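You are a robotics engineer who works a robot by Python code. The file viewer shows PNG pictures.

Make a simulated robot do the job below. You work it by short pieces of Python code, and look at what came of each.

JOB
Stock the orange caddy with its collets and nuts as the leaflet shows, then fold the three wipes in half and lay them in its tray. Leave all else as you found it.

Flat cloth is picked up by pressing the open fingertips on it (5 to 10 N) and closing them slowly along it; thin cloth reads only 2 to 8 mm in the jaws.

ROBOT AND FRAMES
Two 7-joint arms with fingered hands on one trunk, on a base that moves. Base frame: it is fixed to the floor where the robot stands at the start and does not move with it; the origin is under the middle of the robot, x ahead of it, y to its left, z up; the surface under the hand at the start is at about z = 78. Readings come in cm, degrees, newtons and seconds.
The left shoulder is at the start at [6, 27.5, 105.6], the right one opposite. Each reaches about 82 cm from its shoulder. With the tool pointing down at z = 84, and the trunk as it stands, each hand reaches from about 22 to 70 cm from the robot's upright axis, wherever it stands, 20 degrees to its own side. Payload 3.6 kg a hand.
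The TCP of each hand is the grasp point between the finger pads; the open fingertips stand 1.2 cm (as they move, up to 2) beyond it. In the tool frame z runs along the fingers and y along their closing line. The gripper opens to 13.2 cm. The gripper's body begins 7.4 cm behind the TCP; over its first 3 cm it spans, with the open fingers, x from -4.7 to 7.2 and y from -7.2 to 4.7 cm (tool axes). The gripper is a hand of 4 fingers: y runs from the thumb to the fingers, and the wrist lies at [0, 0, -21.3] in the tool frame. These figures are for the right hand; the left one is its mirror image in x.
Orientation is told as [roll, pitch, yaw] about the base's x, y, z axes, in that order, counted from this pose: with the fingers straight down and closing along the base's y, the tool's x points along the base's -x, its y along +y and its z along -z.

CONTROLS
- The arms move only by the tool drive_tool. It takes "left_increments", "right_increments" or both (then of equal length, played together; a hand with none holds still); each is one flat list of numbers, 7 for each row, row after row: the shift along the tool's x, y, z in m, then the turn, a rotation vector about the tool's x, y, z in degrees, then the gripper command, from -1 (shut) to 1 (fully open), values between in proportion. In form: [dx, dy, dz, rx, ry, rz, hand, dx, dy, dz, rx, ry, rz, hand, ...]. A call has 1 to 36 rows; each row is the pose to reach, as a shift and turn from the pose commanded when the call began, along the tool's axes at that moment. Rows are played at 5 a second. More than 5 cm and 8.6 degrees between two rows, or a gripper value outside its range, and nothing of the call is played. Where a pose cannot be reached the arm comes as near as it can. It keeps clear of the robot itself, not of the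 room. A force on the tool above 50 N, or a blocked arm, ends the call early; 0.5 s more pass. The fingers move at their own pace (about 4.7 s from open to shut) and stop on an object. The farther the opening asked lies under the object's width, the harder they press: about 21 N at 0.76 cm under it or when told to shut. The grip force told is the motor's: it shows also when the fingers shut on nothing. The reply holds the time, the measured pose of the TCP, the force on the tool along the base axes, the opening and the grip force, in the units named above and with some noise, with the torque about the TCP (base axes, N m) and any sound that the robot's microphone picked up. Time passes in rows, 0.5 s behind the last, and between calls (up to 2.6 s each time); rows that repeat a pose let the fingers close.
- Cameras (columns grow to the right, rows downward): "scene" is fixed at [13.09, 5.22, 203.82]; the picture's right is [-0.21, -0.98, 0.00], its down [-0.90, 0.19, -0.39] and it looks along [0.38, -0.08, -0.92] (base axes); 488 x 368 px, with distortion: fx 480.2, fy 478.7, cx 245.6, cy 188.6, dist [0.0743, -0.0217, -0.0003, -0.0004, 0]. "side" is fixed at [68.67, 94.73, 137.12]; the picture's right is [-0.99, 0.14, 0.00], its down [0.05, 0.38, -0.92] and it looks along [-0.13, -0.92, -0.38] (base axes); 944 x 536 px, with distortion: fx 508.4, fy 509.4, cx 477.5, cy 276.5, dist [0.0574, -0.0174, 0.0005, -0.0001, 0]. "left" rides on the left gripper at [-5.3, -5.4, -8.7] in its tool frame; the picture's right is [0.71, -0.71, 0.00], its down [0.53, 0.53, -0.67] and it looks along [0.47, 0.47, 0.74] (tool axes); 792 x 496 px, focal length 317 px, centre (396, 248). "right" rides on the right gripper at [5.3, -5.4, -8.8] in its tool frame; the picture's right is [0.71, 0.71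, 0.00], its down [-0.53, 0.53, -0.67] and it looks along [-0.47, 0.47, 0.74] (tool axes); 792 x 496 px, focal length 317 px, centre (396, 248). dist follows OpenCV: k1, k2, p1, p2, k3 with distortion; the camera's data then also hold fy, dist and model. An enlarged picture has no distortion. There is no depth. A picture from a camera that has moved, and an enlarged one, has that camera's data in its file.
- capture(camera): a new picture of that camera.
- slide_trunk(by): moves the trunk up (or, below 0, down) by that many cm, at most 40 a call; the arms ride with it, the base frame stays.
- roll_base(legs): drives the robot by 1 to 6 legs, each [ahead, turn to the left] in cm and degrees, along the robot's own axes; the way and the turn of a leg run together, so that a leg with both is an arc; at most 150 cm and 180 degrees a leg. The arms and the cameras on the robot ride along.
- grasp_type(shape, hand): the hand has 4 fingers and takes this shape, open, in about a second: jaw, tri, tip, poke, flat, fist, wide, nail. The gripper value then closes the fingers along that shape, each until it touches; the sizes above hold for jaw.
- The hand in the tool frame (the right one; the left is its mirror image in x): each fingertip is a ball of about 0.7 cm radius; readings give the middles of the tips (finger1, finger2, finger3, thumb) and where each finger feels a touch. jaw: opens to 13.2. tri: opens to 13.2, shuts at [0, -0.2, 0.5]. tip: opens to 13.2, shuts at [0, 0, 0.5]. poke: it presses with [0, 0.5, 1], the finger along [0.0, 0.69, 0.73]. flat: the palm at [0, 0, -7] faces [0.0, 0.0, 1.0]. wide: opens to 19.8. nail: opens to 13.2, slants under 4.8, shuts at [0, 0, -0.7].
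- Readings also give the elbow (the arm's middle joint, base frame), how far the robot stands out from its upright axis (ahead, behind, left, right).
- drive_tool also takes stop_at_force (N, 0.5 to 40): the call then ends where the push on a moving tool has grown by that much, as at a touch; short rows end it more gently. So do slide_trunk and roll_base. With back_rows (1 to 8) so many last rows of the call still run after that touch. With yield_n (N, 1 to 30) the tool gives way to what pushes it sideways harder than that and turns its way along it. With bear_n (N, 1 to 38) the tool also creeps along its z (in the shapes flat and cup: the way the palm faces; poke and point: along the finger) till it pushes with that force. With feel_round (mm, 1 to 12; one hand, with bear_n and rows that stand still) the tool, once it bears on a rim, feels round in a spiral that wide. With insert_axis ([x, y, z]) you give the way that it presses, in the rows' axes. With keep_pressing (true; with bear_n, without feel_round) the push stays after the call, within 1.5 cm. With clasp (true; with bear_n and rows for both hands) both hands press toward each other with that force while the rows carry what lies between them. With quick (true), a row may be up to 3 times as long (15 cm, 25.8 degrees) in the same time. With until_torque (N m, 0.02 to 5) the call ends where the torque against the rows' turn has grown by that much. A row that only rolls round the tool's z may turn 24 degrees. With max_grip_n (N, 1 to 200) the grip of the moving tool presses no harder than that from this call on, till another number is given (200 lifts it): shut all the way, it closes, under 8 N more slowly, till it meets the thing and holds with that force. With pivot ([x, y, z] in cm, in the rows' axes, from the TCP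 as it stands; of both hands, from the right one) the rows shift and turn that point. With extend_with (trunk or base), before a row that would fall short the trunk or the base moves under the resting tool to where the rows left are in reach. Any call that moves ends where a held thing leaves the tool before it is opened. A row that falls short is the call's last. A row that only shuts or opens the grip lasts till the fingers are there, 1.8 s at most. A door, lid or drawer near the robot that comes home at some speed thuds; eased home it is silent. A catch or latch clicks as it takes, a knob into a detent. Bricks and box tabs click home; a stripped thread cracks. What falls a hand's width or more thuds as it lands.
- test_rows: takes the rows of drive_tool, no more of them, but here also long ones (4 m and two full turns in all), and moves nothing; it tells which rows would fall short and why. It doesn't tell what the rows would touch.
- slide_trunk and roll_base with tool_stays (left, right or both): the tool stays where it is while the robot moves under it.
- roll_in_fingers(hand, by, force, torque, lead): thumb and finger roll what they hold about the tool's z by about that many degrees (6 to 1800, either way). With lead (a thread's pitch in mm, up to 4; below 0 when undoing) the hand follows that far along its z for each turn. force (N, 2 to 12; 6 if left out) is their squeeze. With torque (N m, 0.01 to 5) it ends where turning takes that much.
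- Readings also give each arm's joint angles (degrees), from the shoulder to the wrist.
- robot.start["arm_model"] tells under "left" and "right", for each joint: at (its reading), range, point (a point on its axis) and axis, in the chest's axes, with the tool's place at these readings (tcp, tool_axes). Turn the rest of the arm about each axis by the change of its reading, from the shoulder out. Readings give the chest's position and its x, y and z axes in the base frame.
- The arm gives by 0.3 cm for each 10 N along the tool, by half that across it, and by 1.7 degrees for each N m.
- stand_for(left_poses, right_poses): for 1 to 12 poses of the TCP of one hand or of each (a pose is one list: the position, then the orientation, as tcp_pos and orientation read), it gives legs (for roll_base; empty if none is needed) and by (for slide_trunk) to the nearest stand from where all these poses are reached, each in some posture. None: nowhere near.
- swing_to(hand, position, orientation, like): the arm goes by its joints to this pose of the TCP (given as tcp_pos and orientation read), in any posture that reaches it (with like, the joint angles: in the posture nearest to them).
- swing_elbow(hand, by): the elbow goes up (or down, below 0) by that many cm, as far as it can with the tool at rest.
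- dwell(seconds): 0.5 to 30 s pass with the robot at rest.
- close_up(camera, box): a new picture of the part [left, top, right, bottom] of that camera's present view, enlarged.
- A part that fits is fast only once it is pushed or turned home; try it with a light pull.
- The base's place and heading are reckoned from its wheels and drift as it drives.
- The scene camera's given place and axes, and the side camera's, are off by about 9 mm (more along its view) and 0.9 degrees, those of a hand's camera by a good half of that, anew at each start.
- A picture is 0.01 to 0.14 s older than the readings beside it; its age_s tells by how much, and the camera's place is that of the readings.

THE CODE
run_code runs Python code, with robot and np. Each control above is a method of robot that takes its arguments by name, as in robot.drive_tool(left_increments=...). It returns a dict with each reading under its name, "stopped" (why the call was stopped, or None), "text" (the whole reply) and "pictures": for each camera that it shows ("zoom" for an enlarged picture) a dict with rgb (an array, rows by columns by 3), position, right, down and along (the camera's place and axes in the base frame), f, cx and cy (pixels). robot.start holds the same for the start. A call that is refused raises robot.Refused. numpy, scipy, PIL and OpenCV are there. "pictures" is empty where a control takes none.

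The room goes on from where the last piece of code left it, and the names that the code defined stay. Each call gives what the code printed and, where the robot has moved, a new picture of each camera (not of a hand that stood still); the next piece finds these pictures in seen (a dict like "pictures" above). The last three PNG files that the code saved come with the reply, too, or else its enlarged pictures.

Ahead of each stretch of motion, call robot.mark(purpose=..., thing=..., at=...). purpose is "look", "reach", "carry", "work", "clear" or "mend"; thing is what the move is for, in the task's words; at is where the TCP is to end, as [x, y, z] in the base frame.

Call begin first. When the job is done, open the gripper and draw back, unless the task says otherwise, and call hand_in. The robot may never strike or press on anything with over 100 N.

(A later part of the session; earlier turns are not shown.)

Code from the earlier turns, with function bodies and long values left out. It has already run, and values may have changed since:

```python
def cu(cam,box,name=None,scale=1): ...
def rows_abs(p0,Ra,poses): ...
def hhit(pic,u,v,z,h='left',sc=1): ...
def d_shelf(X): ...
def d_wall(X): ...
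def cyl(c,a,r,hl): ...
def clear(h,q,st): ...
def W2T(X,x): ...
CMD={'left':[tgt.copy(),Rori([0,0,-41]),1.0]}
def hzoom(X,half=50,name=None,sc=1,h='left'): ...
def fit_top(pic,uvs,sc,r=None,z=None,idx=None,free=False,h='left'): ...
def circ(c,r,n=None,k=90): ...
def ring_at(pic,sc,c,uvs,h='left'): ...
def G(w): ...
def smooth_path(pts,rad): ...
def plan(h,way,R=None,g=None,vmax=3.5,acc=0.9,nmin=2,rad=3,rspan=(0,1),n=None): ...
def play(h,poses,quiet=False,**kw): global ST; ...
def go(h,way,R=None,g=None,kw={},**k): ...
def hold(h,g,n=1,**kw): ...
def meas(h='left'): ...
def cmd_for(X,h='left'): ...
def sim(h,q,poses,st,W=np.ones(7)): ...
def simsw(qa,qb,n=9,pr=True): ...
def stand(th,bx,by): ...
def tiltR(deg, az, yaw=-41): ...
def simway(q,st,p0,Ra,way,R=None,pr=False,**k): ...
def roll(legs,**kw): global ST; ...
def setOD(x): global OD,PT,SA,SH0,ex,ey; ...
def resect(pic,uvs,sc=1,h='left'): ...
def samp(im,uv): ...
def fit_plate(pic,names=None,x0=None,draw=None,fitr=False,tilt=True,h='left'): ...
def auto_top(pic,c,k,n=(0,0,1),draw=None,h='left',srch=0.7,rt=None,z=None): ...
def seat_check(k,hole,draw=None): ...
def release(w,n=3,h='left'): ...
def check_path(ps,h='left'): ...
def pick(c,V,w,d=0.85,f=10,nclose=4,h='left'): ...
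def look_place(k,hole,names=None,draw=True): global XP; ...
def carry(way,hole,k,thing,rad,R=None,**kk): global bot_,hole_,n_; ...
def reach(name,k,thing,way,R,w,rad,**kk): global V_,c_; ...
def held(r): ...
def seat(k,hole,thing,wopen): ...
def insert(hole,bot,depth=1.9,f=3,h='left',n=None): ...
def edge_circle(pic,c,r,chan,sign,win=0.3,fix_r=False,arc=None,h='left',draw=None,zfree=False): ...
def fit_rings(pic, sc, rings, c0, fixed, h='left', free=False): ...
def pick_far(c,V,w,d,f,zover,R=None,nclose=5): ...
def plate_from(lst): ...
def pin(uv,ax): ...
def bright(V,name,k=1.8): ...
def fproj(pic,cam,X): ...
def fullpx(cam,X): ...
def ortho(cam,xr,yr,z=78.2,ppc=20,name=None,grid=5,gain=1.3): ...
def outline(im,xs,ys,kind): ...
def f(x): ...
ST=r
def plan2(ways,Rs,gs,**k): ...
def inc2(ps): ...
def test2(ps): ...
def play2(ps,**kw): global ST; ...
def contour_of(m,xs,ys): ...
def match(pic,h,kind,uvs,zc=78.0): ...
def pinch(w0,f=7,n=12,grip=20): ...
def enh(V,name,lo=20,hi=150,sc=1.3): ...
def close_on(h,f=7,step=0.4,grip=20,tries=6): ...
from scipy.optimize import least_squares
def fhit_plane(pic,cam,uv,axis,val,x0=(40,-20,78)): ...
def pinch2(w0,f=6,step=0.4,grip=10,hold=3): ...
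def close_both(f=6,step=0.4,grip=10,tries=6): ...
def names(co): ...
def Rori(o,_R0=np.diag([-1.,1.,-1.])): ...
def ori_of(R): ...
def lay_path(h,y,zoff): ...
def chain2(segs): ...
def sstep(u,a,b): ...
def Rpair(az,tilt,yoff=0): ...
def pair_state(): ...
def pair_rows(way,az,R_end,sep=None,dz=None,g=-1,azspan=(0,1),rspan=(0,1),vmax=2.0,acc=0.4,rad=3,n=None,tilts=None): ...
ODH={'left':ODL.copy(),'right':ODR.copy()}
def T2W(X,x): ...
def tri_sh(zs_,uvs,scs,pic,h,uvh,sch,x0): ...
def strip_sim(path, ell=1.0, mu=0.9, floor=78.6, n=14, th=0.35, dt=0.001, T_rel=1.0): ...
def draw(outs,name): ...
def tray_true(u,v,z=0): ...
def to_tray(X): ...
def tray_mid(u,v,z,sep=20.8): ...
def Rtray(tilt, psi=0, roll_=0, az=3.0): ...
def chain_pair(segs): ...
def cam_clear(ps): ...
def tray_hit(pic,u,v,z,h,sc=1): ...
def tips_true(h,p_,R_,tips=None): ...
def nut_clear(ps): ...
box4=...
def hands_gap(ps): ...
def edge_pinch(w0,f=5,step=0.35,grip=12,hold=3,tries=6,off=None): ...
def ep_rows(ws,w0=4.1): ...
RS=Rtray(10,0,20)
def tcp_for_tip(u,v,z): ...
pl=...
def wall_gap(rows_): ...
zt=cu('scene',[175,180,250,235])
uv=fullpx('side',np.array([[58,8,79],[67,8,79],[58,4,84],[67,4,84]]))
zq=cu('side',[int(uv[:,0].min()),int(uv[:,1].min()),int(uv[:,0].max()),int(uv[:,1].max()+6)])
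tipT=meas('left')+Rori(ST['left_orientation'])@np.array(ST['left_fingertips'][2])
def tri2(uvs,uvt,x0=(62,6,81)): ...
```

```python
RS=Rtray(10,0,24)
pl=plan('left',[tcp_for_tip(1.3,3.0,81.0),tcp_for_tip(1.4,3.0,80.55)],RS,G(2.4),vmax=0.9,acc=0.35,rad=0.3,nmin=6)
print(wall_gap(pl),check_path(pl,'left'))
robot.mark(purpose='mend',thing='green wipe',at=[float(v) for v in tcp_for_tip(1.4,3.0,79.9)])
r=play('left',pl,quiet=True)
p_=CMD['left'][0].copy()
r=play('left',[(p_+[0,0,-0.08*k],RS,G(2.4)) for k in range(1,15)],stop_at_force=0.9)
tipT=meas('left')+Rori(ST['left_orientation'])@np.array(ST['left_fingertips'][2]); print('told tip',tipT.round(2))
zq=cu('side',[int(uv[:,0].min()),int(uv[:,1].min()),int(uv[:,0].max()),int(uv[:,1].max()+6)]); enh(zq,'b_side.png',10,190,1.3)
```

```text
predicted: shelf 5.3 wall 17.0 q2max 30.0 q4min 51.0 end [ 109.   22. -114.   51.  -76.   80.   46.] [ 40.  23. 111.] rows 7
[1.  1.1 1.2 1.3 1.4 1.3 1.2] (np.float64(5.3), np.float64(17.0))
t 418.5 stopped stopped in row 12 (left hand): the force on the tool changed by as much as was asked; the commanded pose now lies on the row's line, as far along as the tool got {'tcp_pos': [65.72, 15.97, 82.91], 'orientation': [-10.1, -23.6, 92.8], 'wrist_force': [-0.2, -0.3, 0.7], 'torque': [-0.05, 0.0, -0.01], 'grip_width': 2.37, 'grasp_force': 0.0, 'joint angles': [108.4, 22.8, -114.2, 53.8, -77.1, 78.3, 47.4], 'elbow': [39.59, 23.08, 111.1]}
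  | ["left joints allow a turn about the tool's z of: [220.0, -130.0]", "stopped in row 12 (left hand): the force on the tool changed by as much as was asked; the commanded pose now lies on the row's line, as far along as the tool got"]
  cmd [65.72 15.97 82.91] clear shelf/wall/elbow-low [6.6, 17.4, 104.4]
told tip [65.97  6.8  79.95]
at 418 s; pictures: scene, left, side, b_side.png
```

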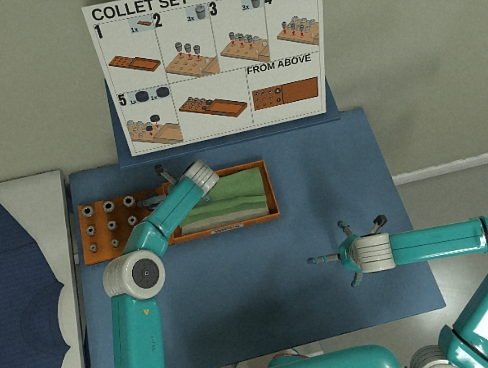

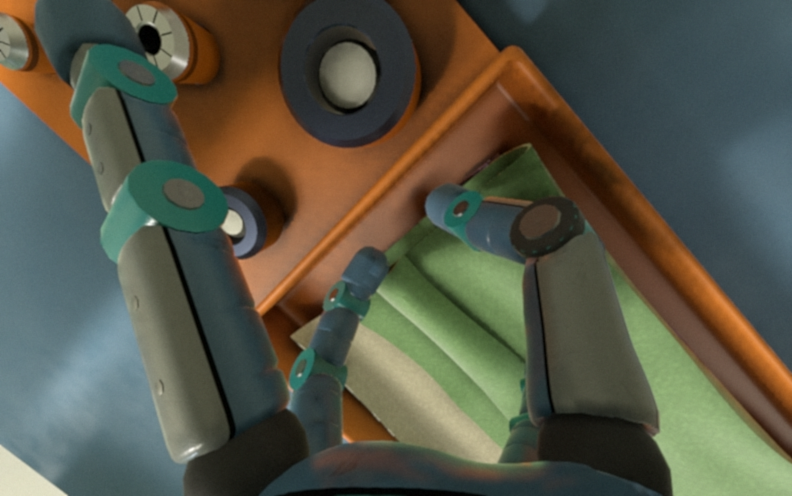

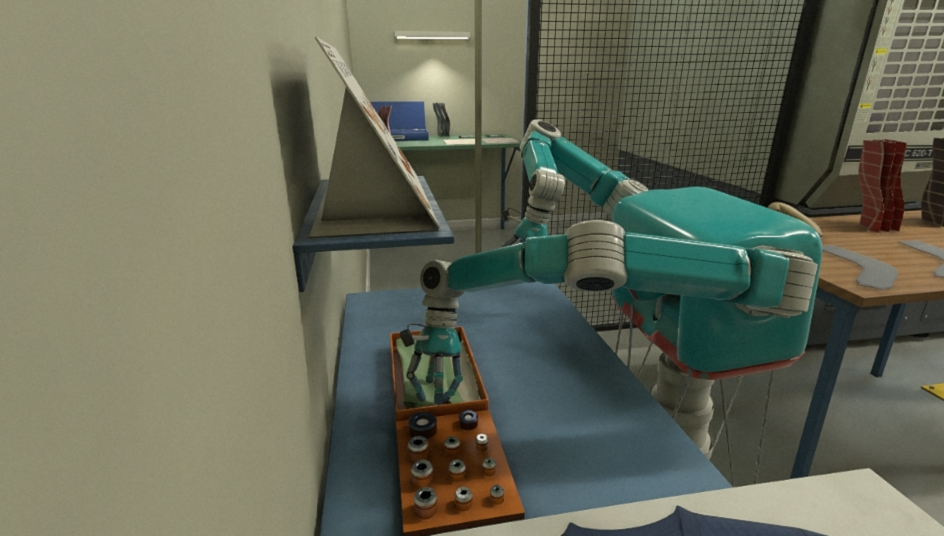

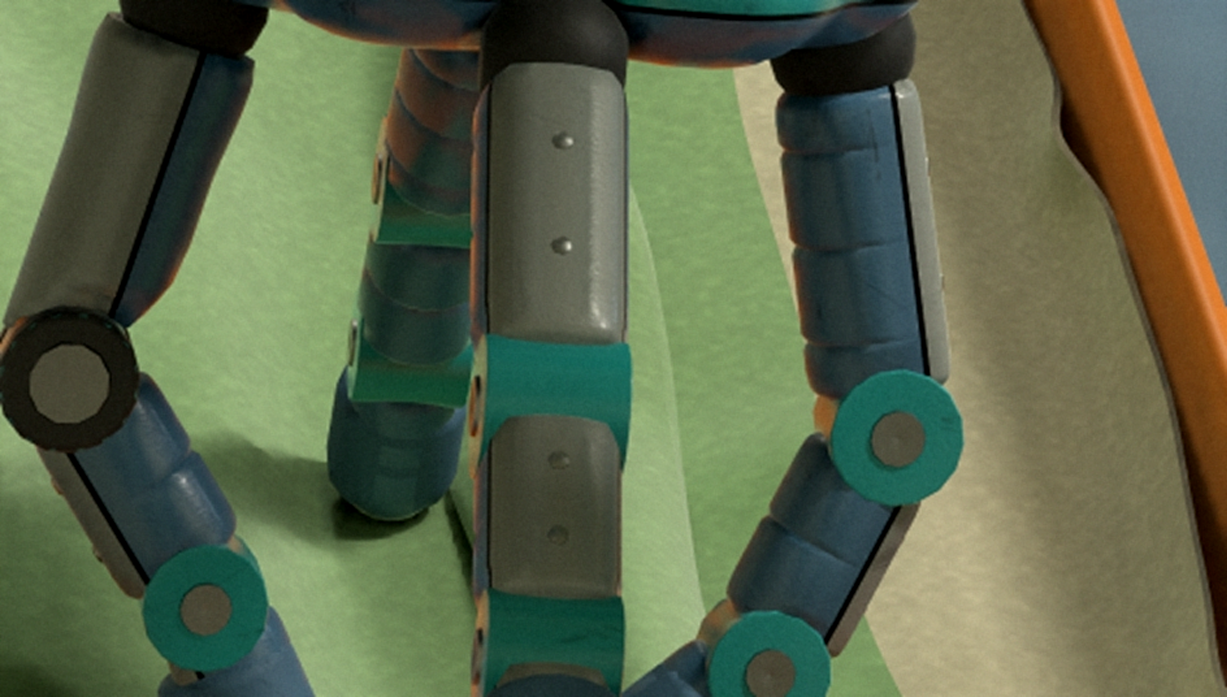

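```python
p_=CMD['left'][0].copy(); e_=np.array([np.cos(np.radians(3)),np.sin(np.radians(3)),0])
steps=[(0.05,0.15),(0.3,0.18),(0.7,0.18),(1.2,0.18),(1.7,0.18),(2.2,0.2),(2.7,0.25),(3.2,0.3),(3.6,0.38),(3.8,0.42)]
r=play('left',[(p_-d_*e_+[0,0,dz_],RS,G(2.4)) for d_,dz_ in steps],stop_at_force=4)
zs=cu('side',box4); enh(zs,'b_side.png',10,190,1.5)
im,xs,ys=ortho('scene',(52,76),(-15,21),z=80.0,ppc=28,name='b_top.png',gain=1.4)
```

```text
t 420.8 stopped None {'tcp_pos': [61.95, 15.7, 83.34], 'orientation': [-10.1, -23.7, 92.8], 'wrist_force': [0.1, 0.1, 0.2], 'torque': [-0.03, 0.02, 0.01], 'grip_width': 2.37, 'grasp_force': 0.1, 'joint angles': [112.2, 28.1, -114.7, 69.3, -78.1, 77.0, 56.8], 'elbow': [39.0, 25.3, 114.0]}
  | ["left joints allow a turn about the tool's z of: [230.0, -120.0]"]
  cmd [61.93 15.77 83.33] clear shelf/wall/elbow-low [6.6, 21.3, 107.2]
at 421 s; pictures: scene, left, side, b_side.png, b_top.png
```

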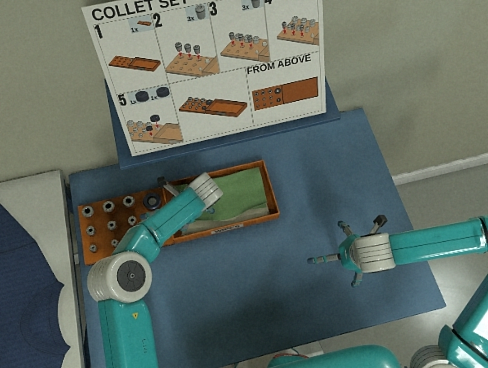

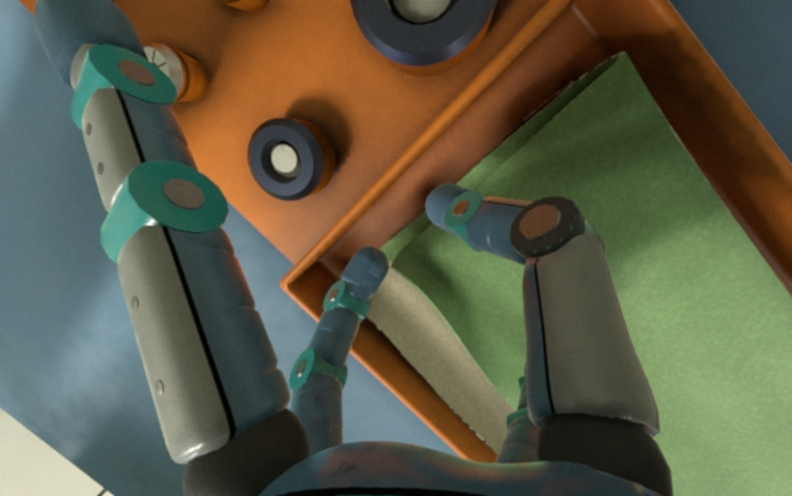

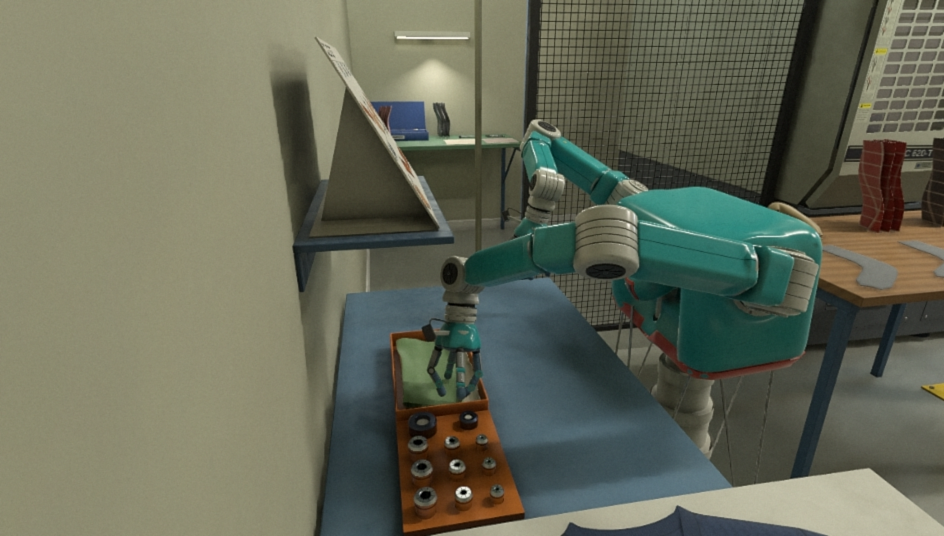

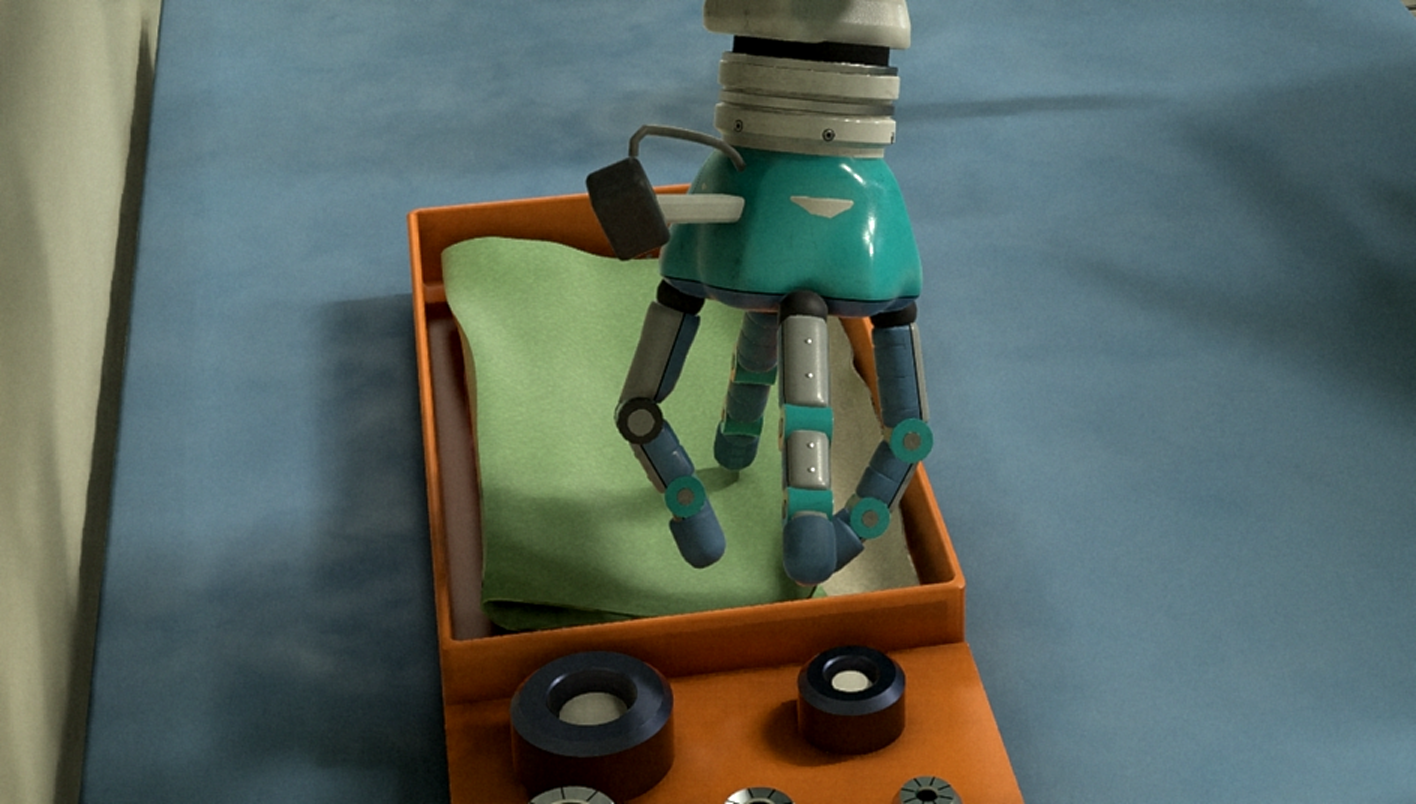

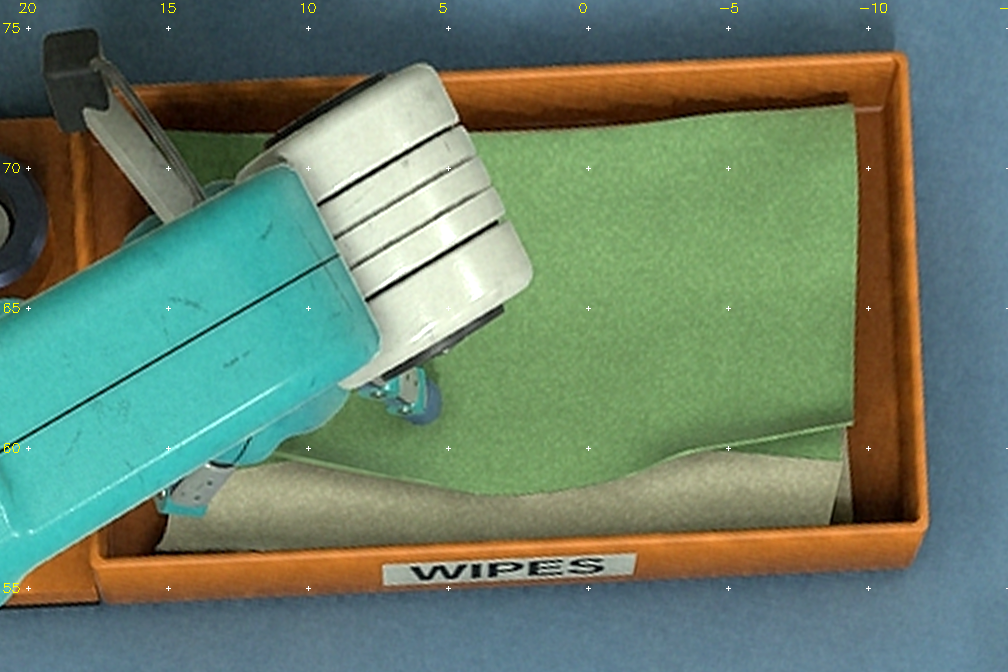

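```python
print(CMD['left'][0], CMD['left'][2])
print(np.round(CMD['left'][1],3))
cu('side',box4)
```

```text
[61.93 15.77 83.33] -0.6363636363636364
[[ 0.05 -0.99  0.15]
 [-0.91  0.02  0.41]
 [-0.41 -0.16 -0.9 ]]
at 421 s; pictures: 547_zoom.png
```

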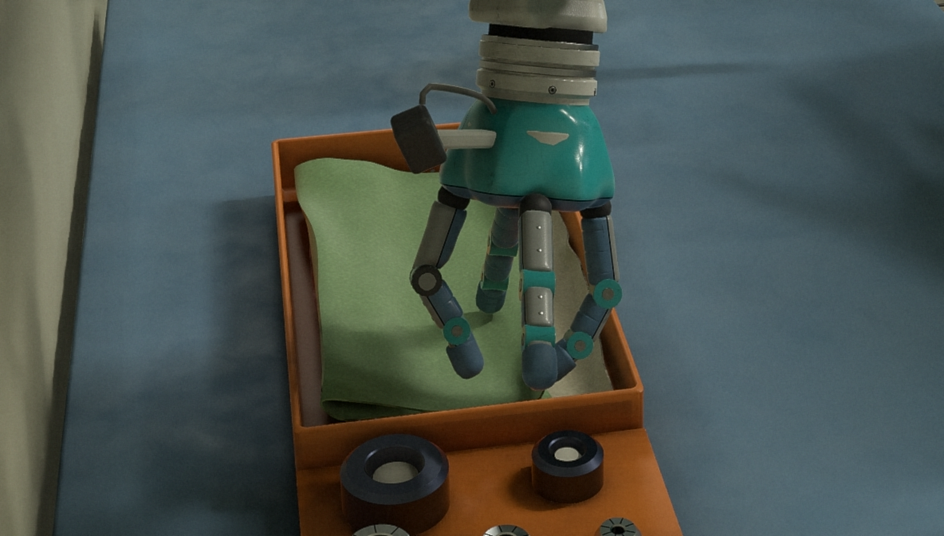

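```python
p0=CMD['left'][0]
Rend=Rtray(15,0,0,az=0)
rows=plan('left',[p0+np.array([-0.3,0.3,4.0]),np.array([52,20,90.5]),np.array([40,24,92.])],R=Rend,g=1,vmax=3.5,acc=0.9,rad=2.5,rspan=(0.1,1))
rows=[(p,R,(CMD['left'][2] if i<3 else 1.0)) for i,(p,R,g) in enumerate(rows)]
check_path(rows,'left')
for p,R,g in rows: print(np.round(p,1),round(g,2))
try: print(wall_gap(rows))
except Exception as e: print(e)
t=robot.test_rows(left_increments=rows_abs(CMD['left'][0],CMD['left'][1],rows)); print(t['text'])
```

```text
predicted: shelf 3.6 wall 21.2 q2max 83.0 q4min 69.0 end [ 130.   83. -114.  139.  -83.   65.   73.] [ 22.  48. 121.] rows 12
[61.9 15.8 83.7] -0.64
[61.8 15.9 85. ] -0.64
[61.1 16.3 86.9] -0.64
[58.7 17.3 88.3] 1.0
[55.7 18.5 89.3] 1.0
[52.7 19.7 90.2] 1.0
[49.6 20.8 90.8] 1.0
[46.4 21.9 91.2] 1.0
[43.6 22.8 91.6] 1.0
[41.6 23.5 91.8] 1.0
[40.4 23.9 92. ] 1.0
[40. 24. 92.] 1.0
[1.1 1.7 3.2 4.3 5.3 6.2 6.8 7.1 7.5 7.7 7.8 7.9]
every row is in reach
left fingertips at the last pose, as now bent (base frame): [[39.8, 33.6, 92.7], [38.3, 24.1, 91.0], [39.7, 14.5, 93.0], [42.0, 24.1, 91.9]]
at 421 s; pictures: scene, side
```

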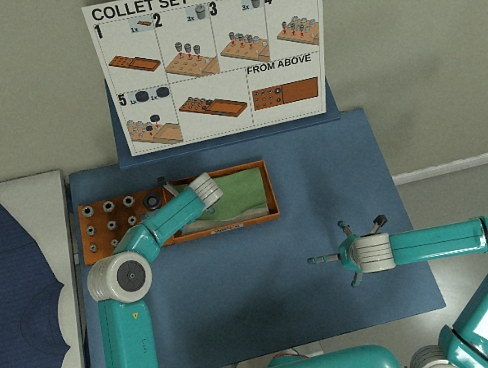

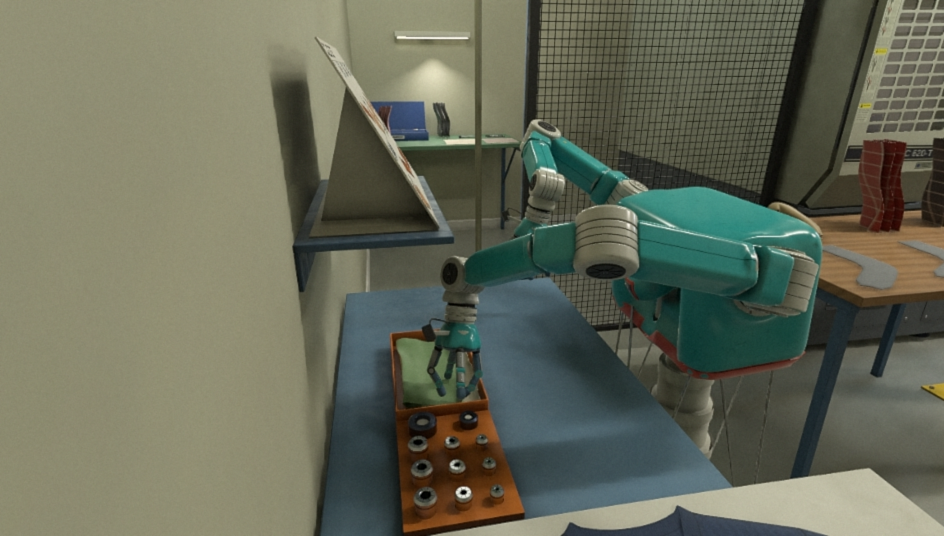

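```python
robot.mark(purpose='clear',thing='folded wipes in the tray',at=[40,24,92])
r=play('left',rows)
print(r['text'])
```

```text
t 423.6 stopped None {'tcp_pos': [39.97, 24.04, 92.0], 'orientation': [-14.9, 0.2, 89.6], 'wrist_force': [-0.2, 0.0, 0.6], 'torque': [0.01, 0.0, 0.01], 'grip_width': 13.12, 'grasp_force': 0.1, 'joint angles': [130.5, 84.0, -113.4, 138.7, -82.8, 65.0, 72.6], 'elbow': [21.31, 48.49, 121.3]}
  | ["left joints allow a turn about the tool's z of: [240.0, -100.0]"]
  cmd [40. 24. 92.] clear shelf/wall/elbow-low [22.4, 44.1, 114.7]
time_s: 423.6
left_tcp_pos: [39.97, 24.04, 92.0]
left_orientation: [-14.9, 0.2, 89.6]
left_wrist_force: [-0.2, 0.0, 0.6]
left_torque: [0.01, 0.0, 0.01]
left_grip_width: 13.12
left_grasp_force: 0.1
left_shape: tip
left_fingertips: [[-9.43, 0.05, -0.77], [0.0, 7.3, 0.5], [9.59, 0.03, -0.98], [0.05, -7.11, 0.46]]
left_joint angles: [130.5, 84.0, -113.4, 138.7, -82.8, 65.0, 72.6]
left_elbow: [21.31, 48.49, 121.3]
right_tcp_pos: [39.71, -24.05, 91.6]
right_orientation: [-15.2, 0.0, 89.9]
right_wrist_force: [0.3, -0.9, 0.3]
right_torque: [0.11, 0.05, 0.02]
right_grip_width: 13.2
right_grasp_force: 0.1
right_shape: tip
right_fingertips: [[9.67, 0.04, -0.99], [-0.04, 7.35, 0.42], [-9.3, 0.01, -0.59], [-0.09, -7.32, 0.44]]
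right_joint angles: [116.5, 76.4, -93.2, 141.4, -85.0, 73.2, 89.6]
right_elbow: [28.91, -51.7, 119.29]
left joints allow a turn about the tool's z of: [240.0, -100.0]
trunk travel left (down, up): [-30.8, 36.8]
robot x, y, heading: [3.75, -2.7, 1.7]
stands out: [45.0, 26.0, 58.0, 56.0]
chest position: [5.63, -3.09, 103.02]
chest axes: [[0.9955, 0.0283, -0.0906], [-0.0284, 0.9996, -0.0001], [0.0906, 0.0027, 0.9959]]
at 424 s; pictures: scene, left, side
```

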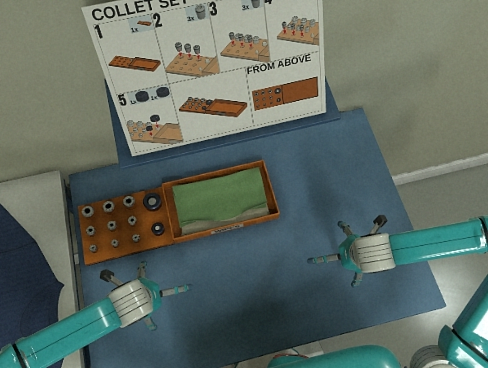

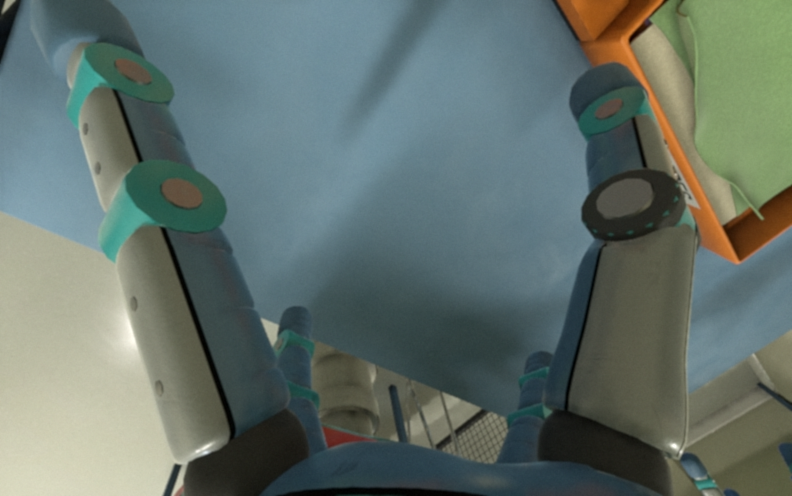

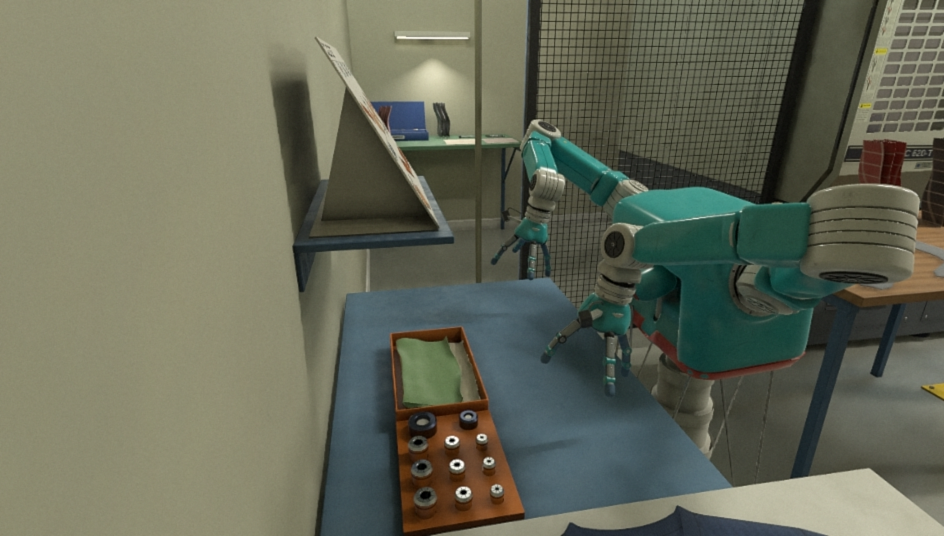

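```python
cu('side',box4,name='fin_side.png')
cu('scene',[70,145,290,275],name='fin_scene.png')
cu('scene',[80,0,340,160],name='fin_leaf.png')
```

```text
at 424 s; pictures: fin_side.png, fin_scene.png, fin_leaf.png
```

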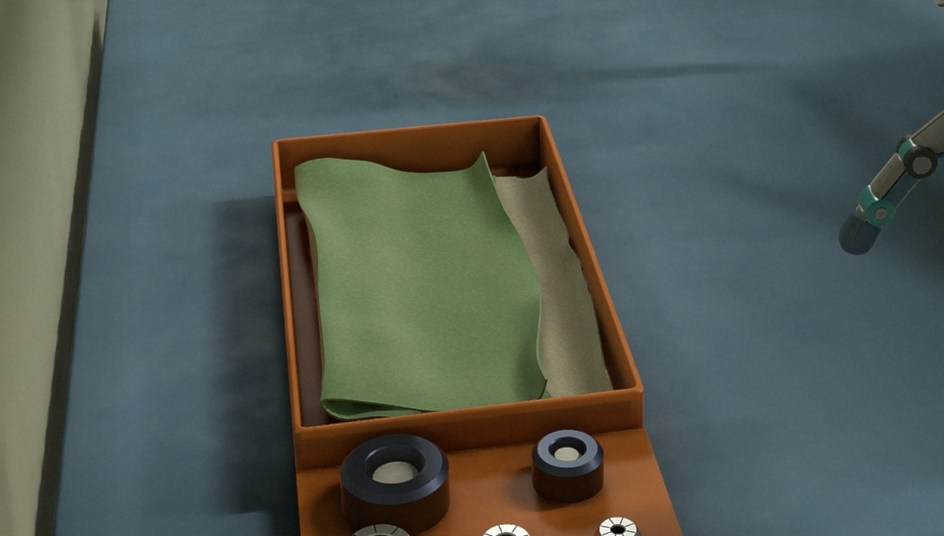

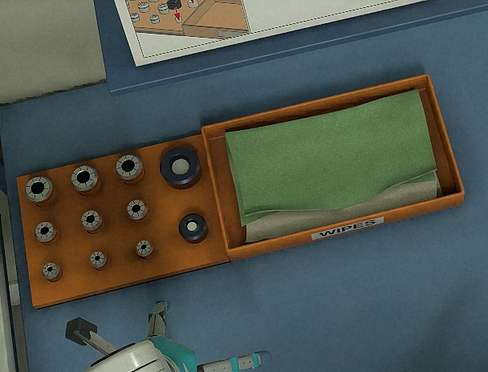

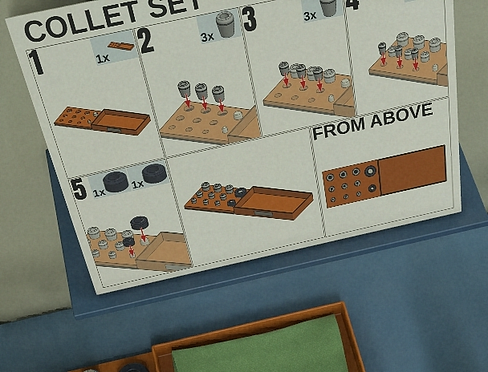

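```python
cu('scene',[245,68,325,128],name='fin_leaf2.png',scale=2)
cu('scene',[72,183,180,268],name='fin_rack.png',scale=2)
cu('side',[370,400,600,535],name='fin_rack_side.png')
```

```text
at 424 s; pictures: fin_leaf2.png, fin_rack.png, fin_rack_side.png
```

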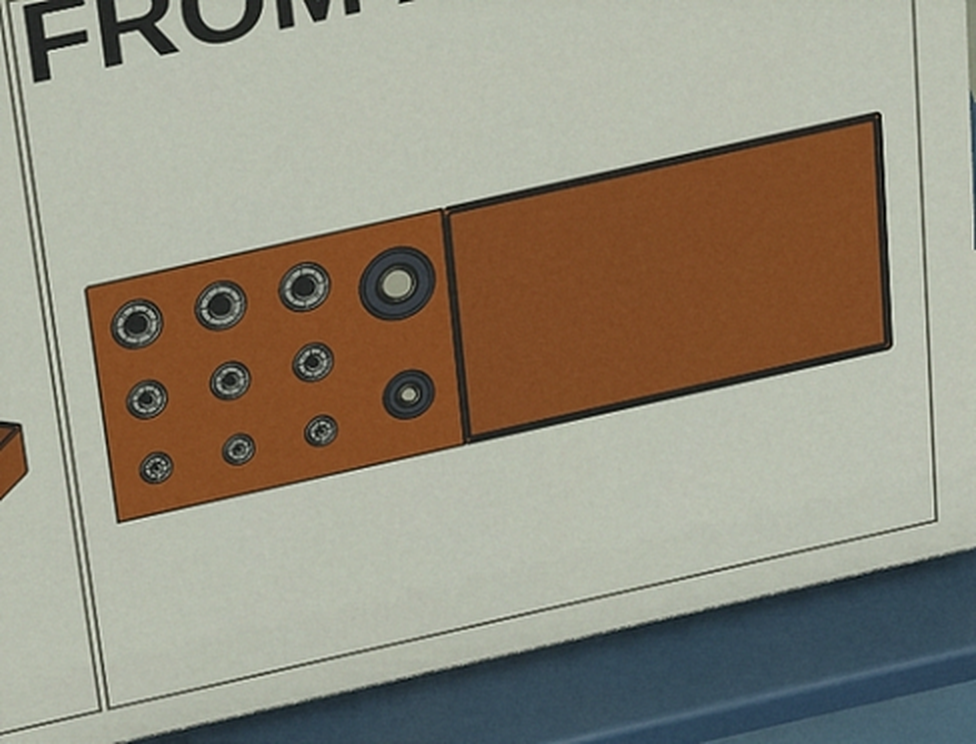

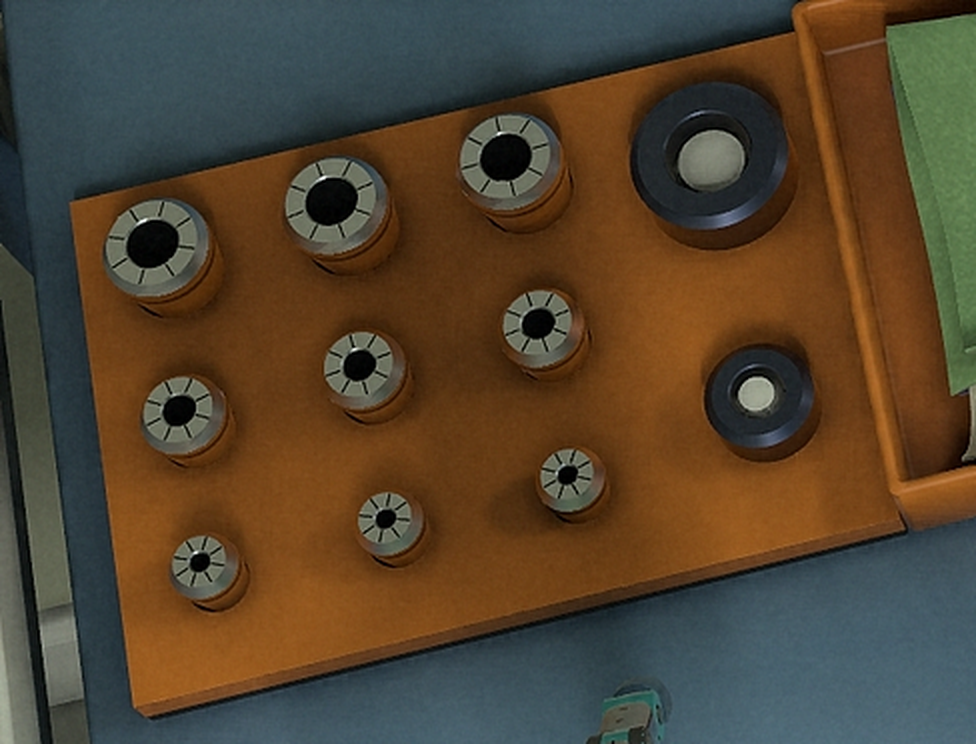

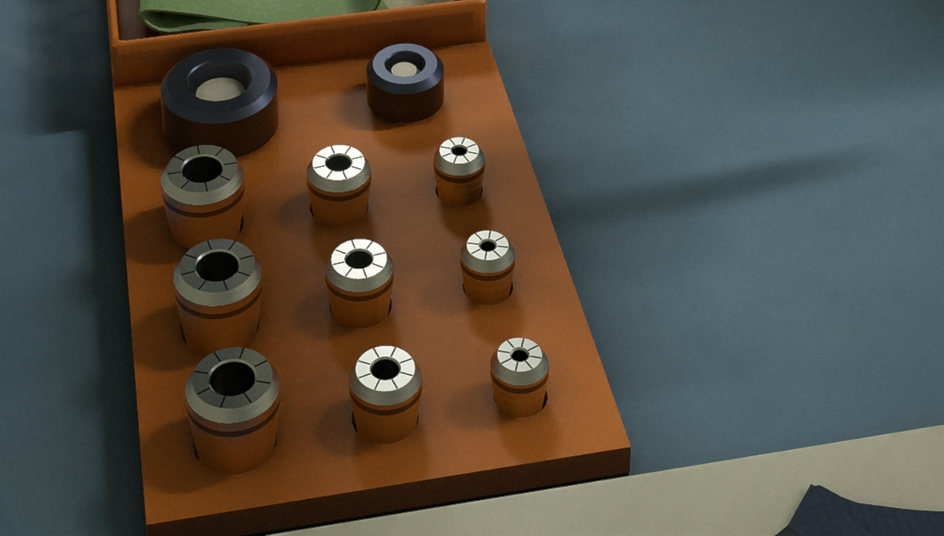

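Request:
hand_in()

```text
Handed in.
```

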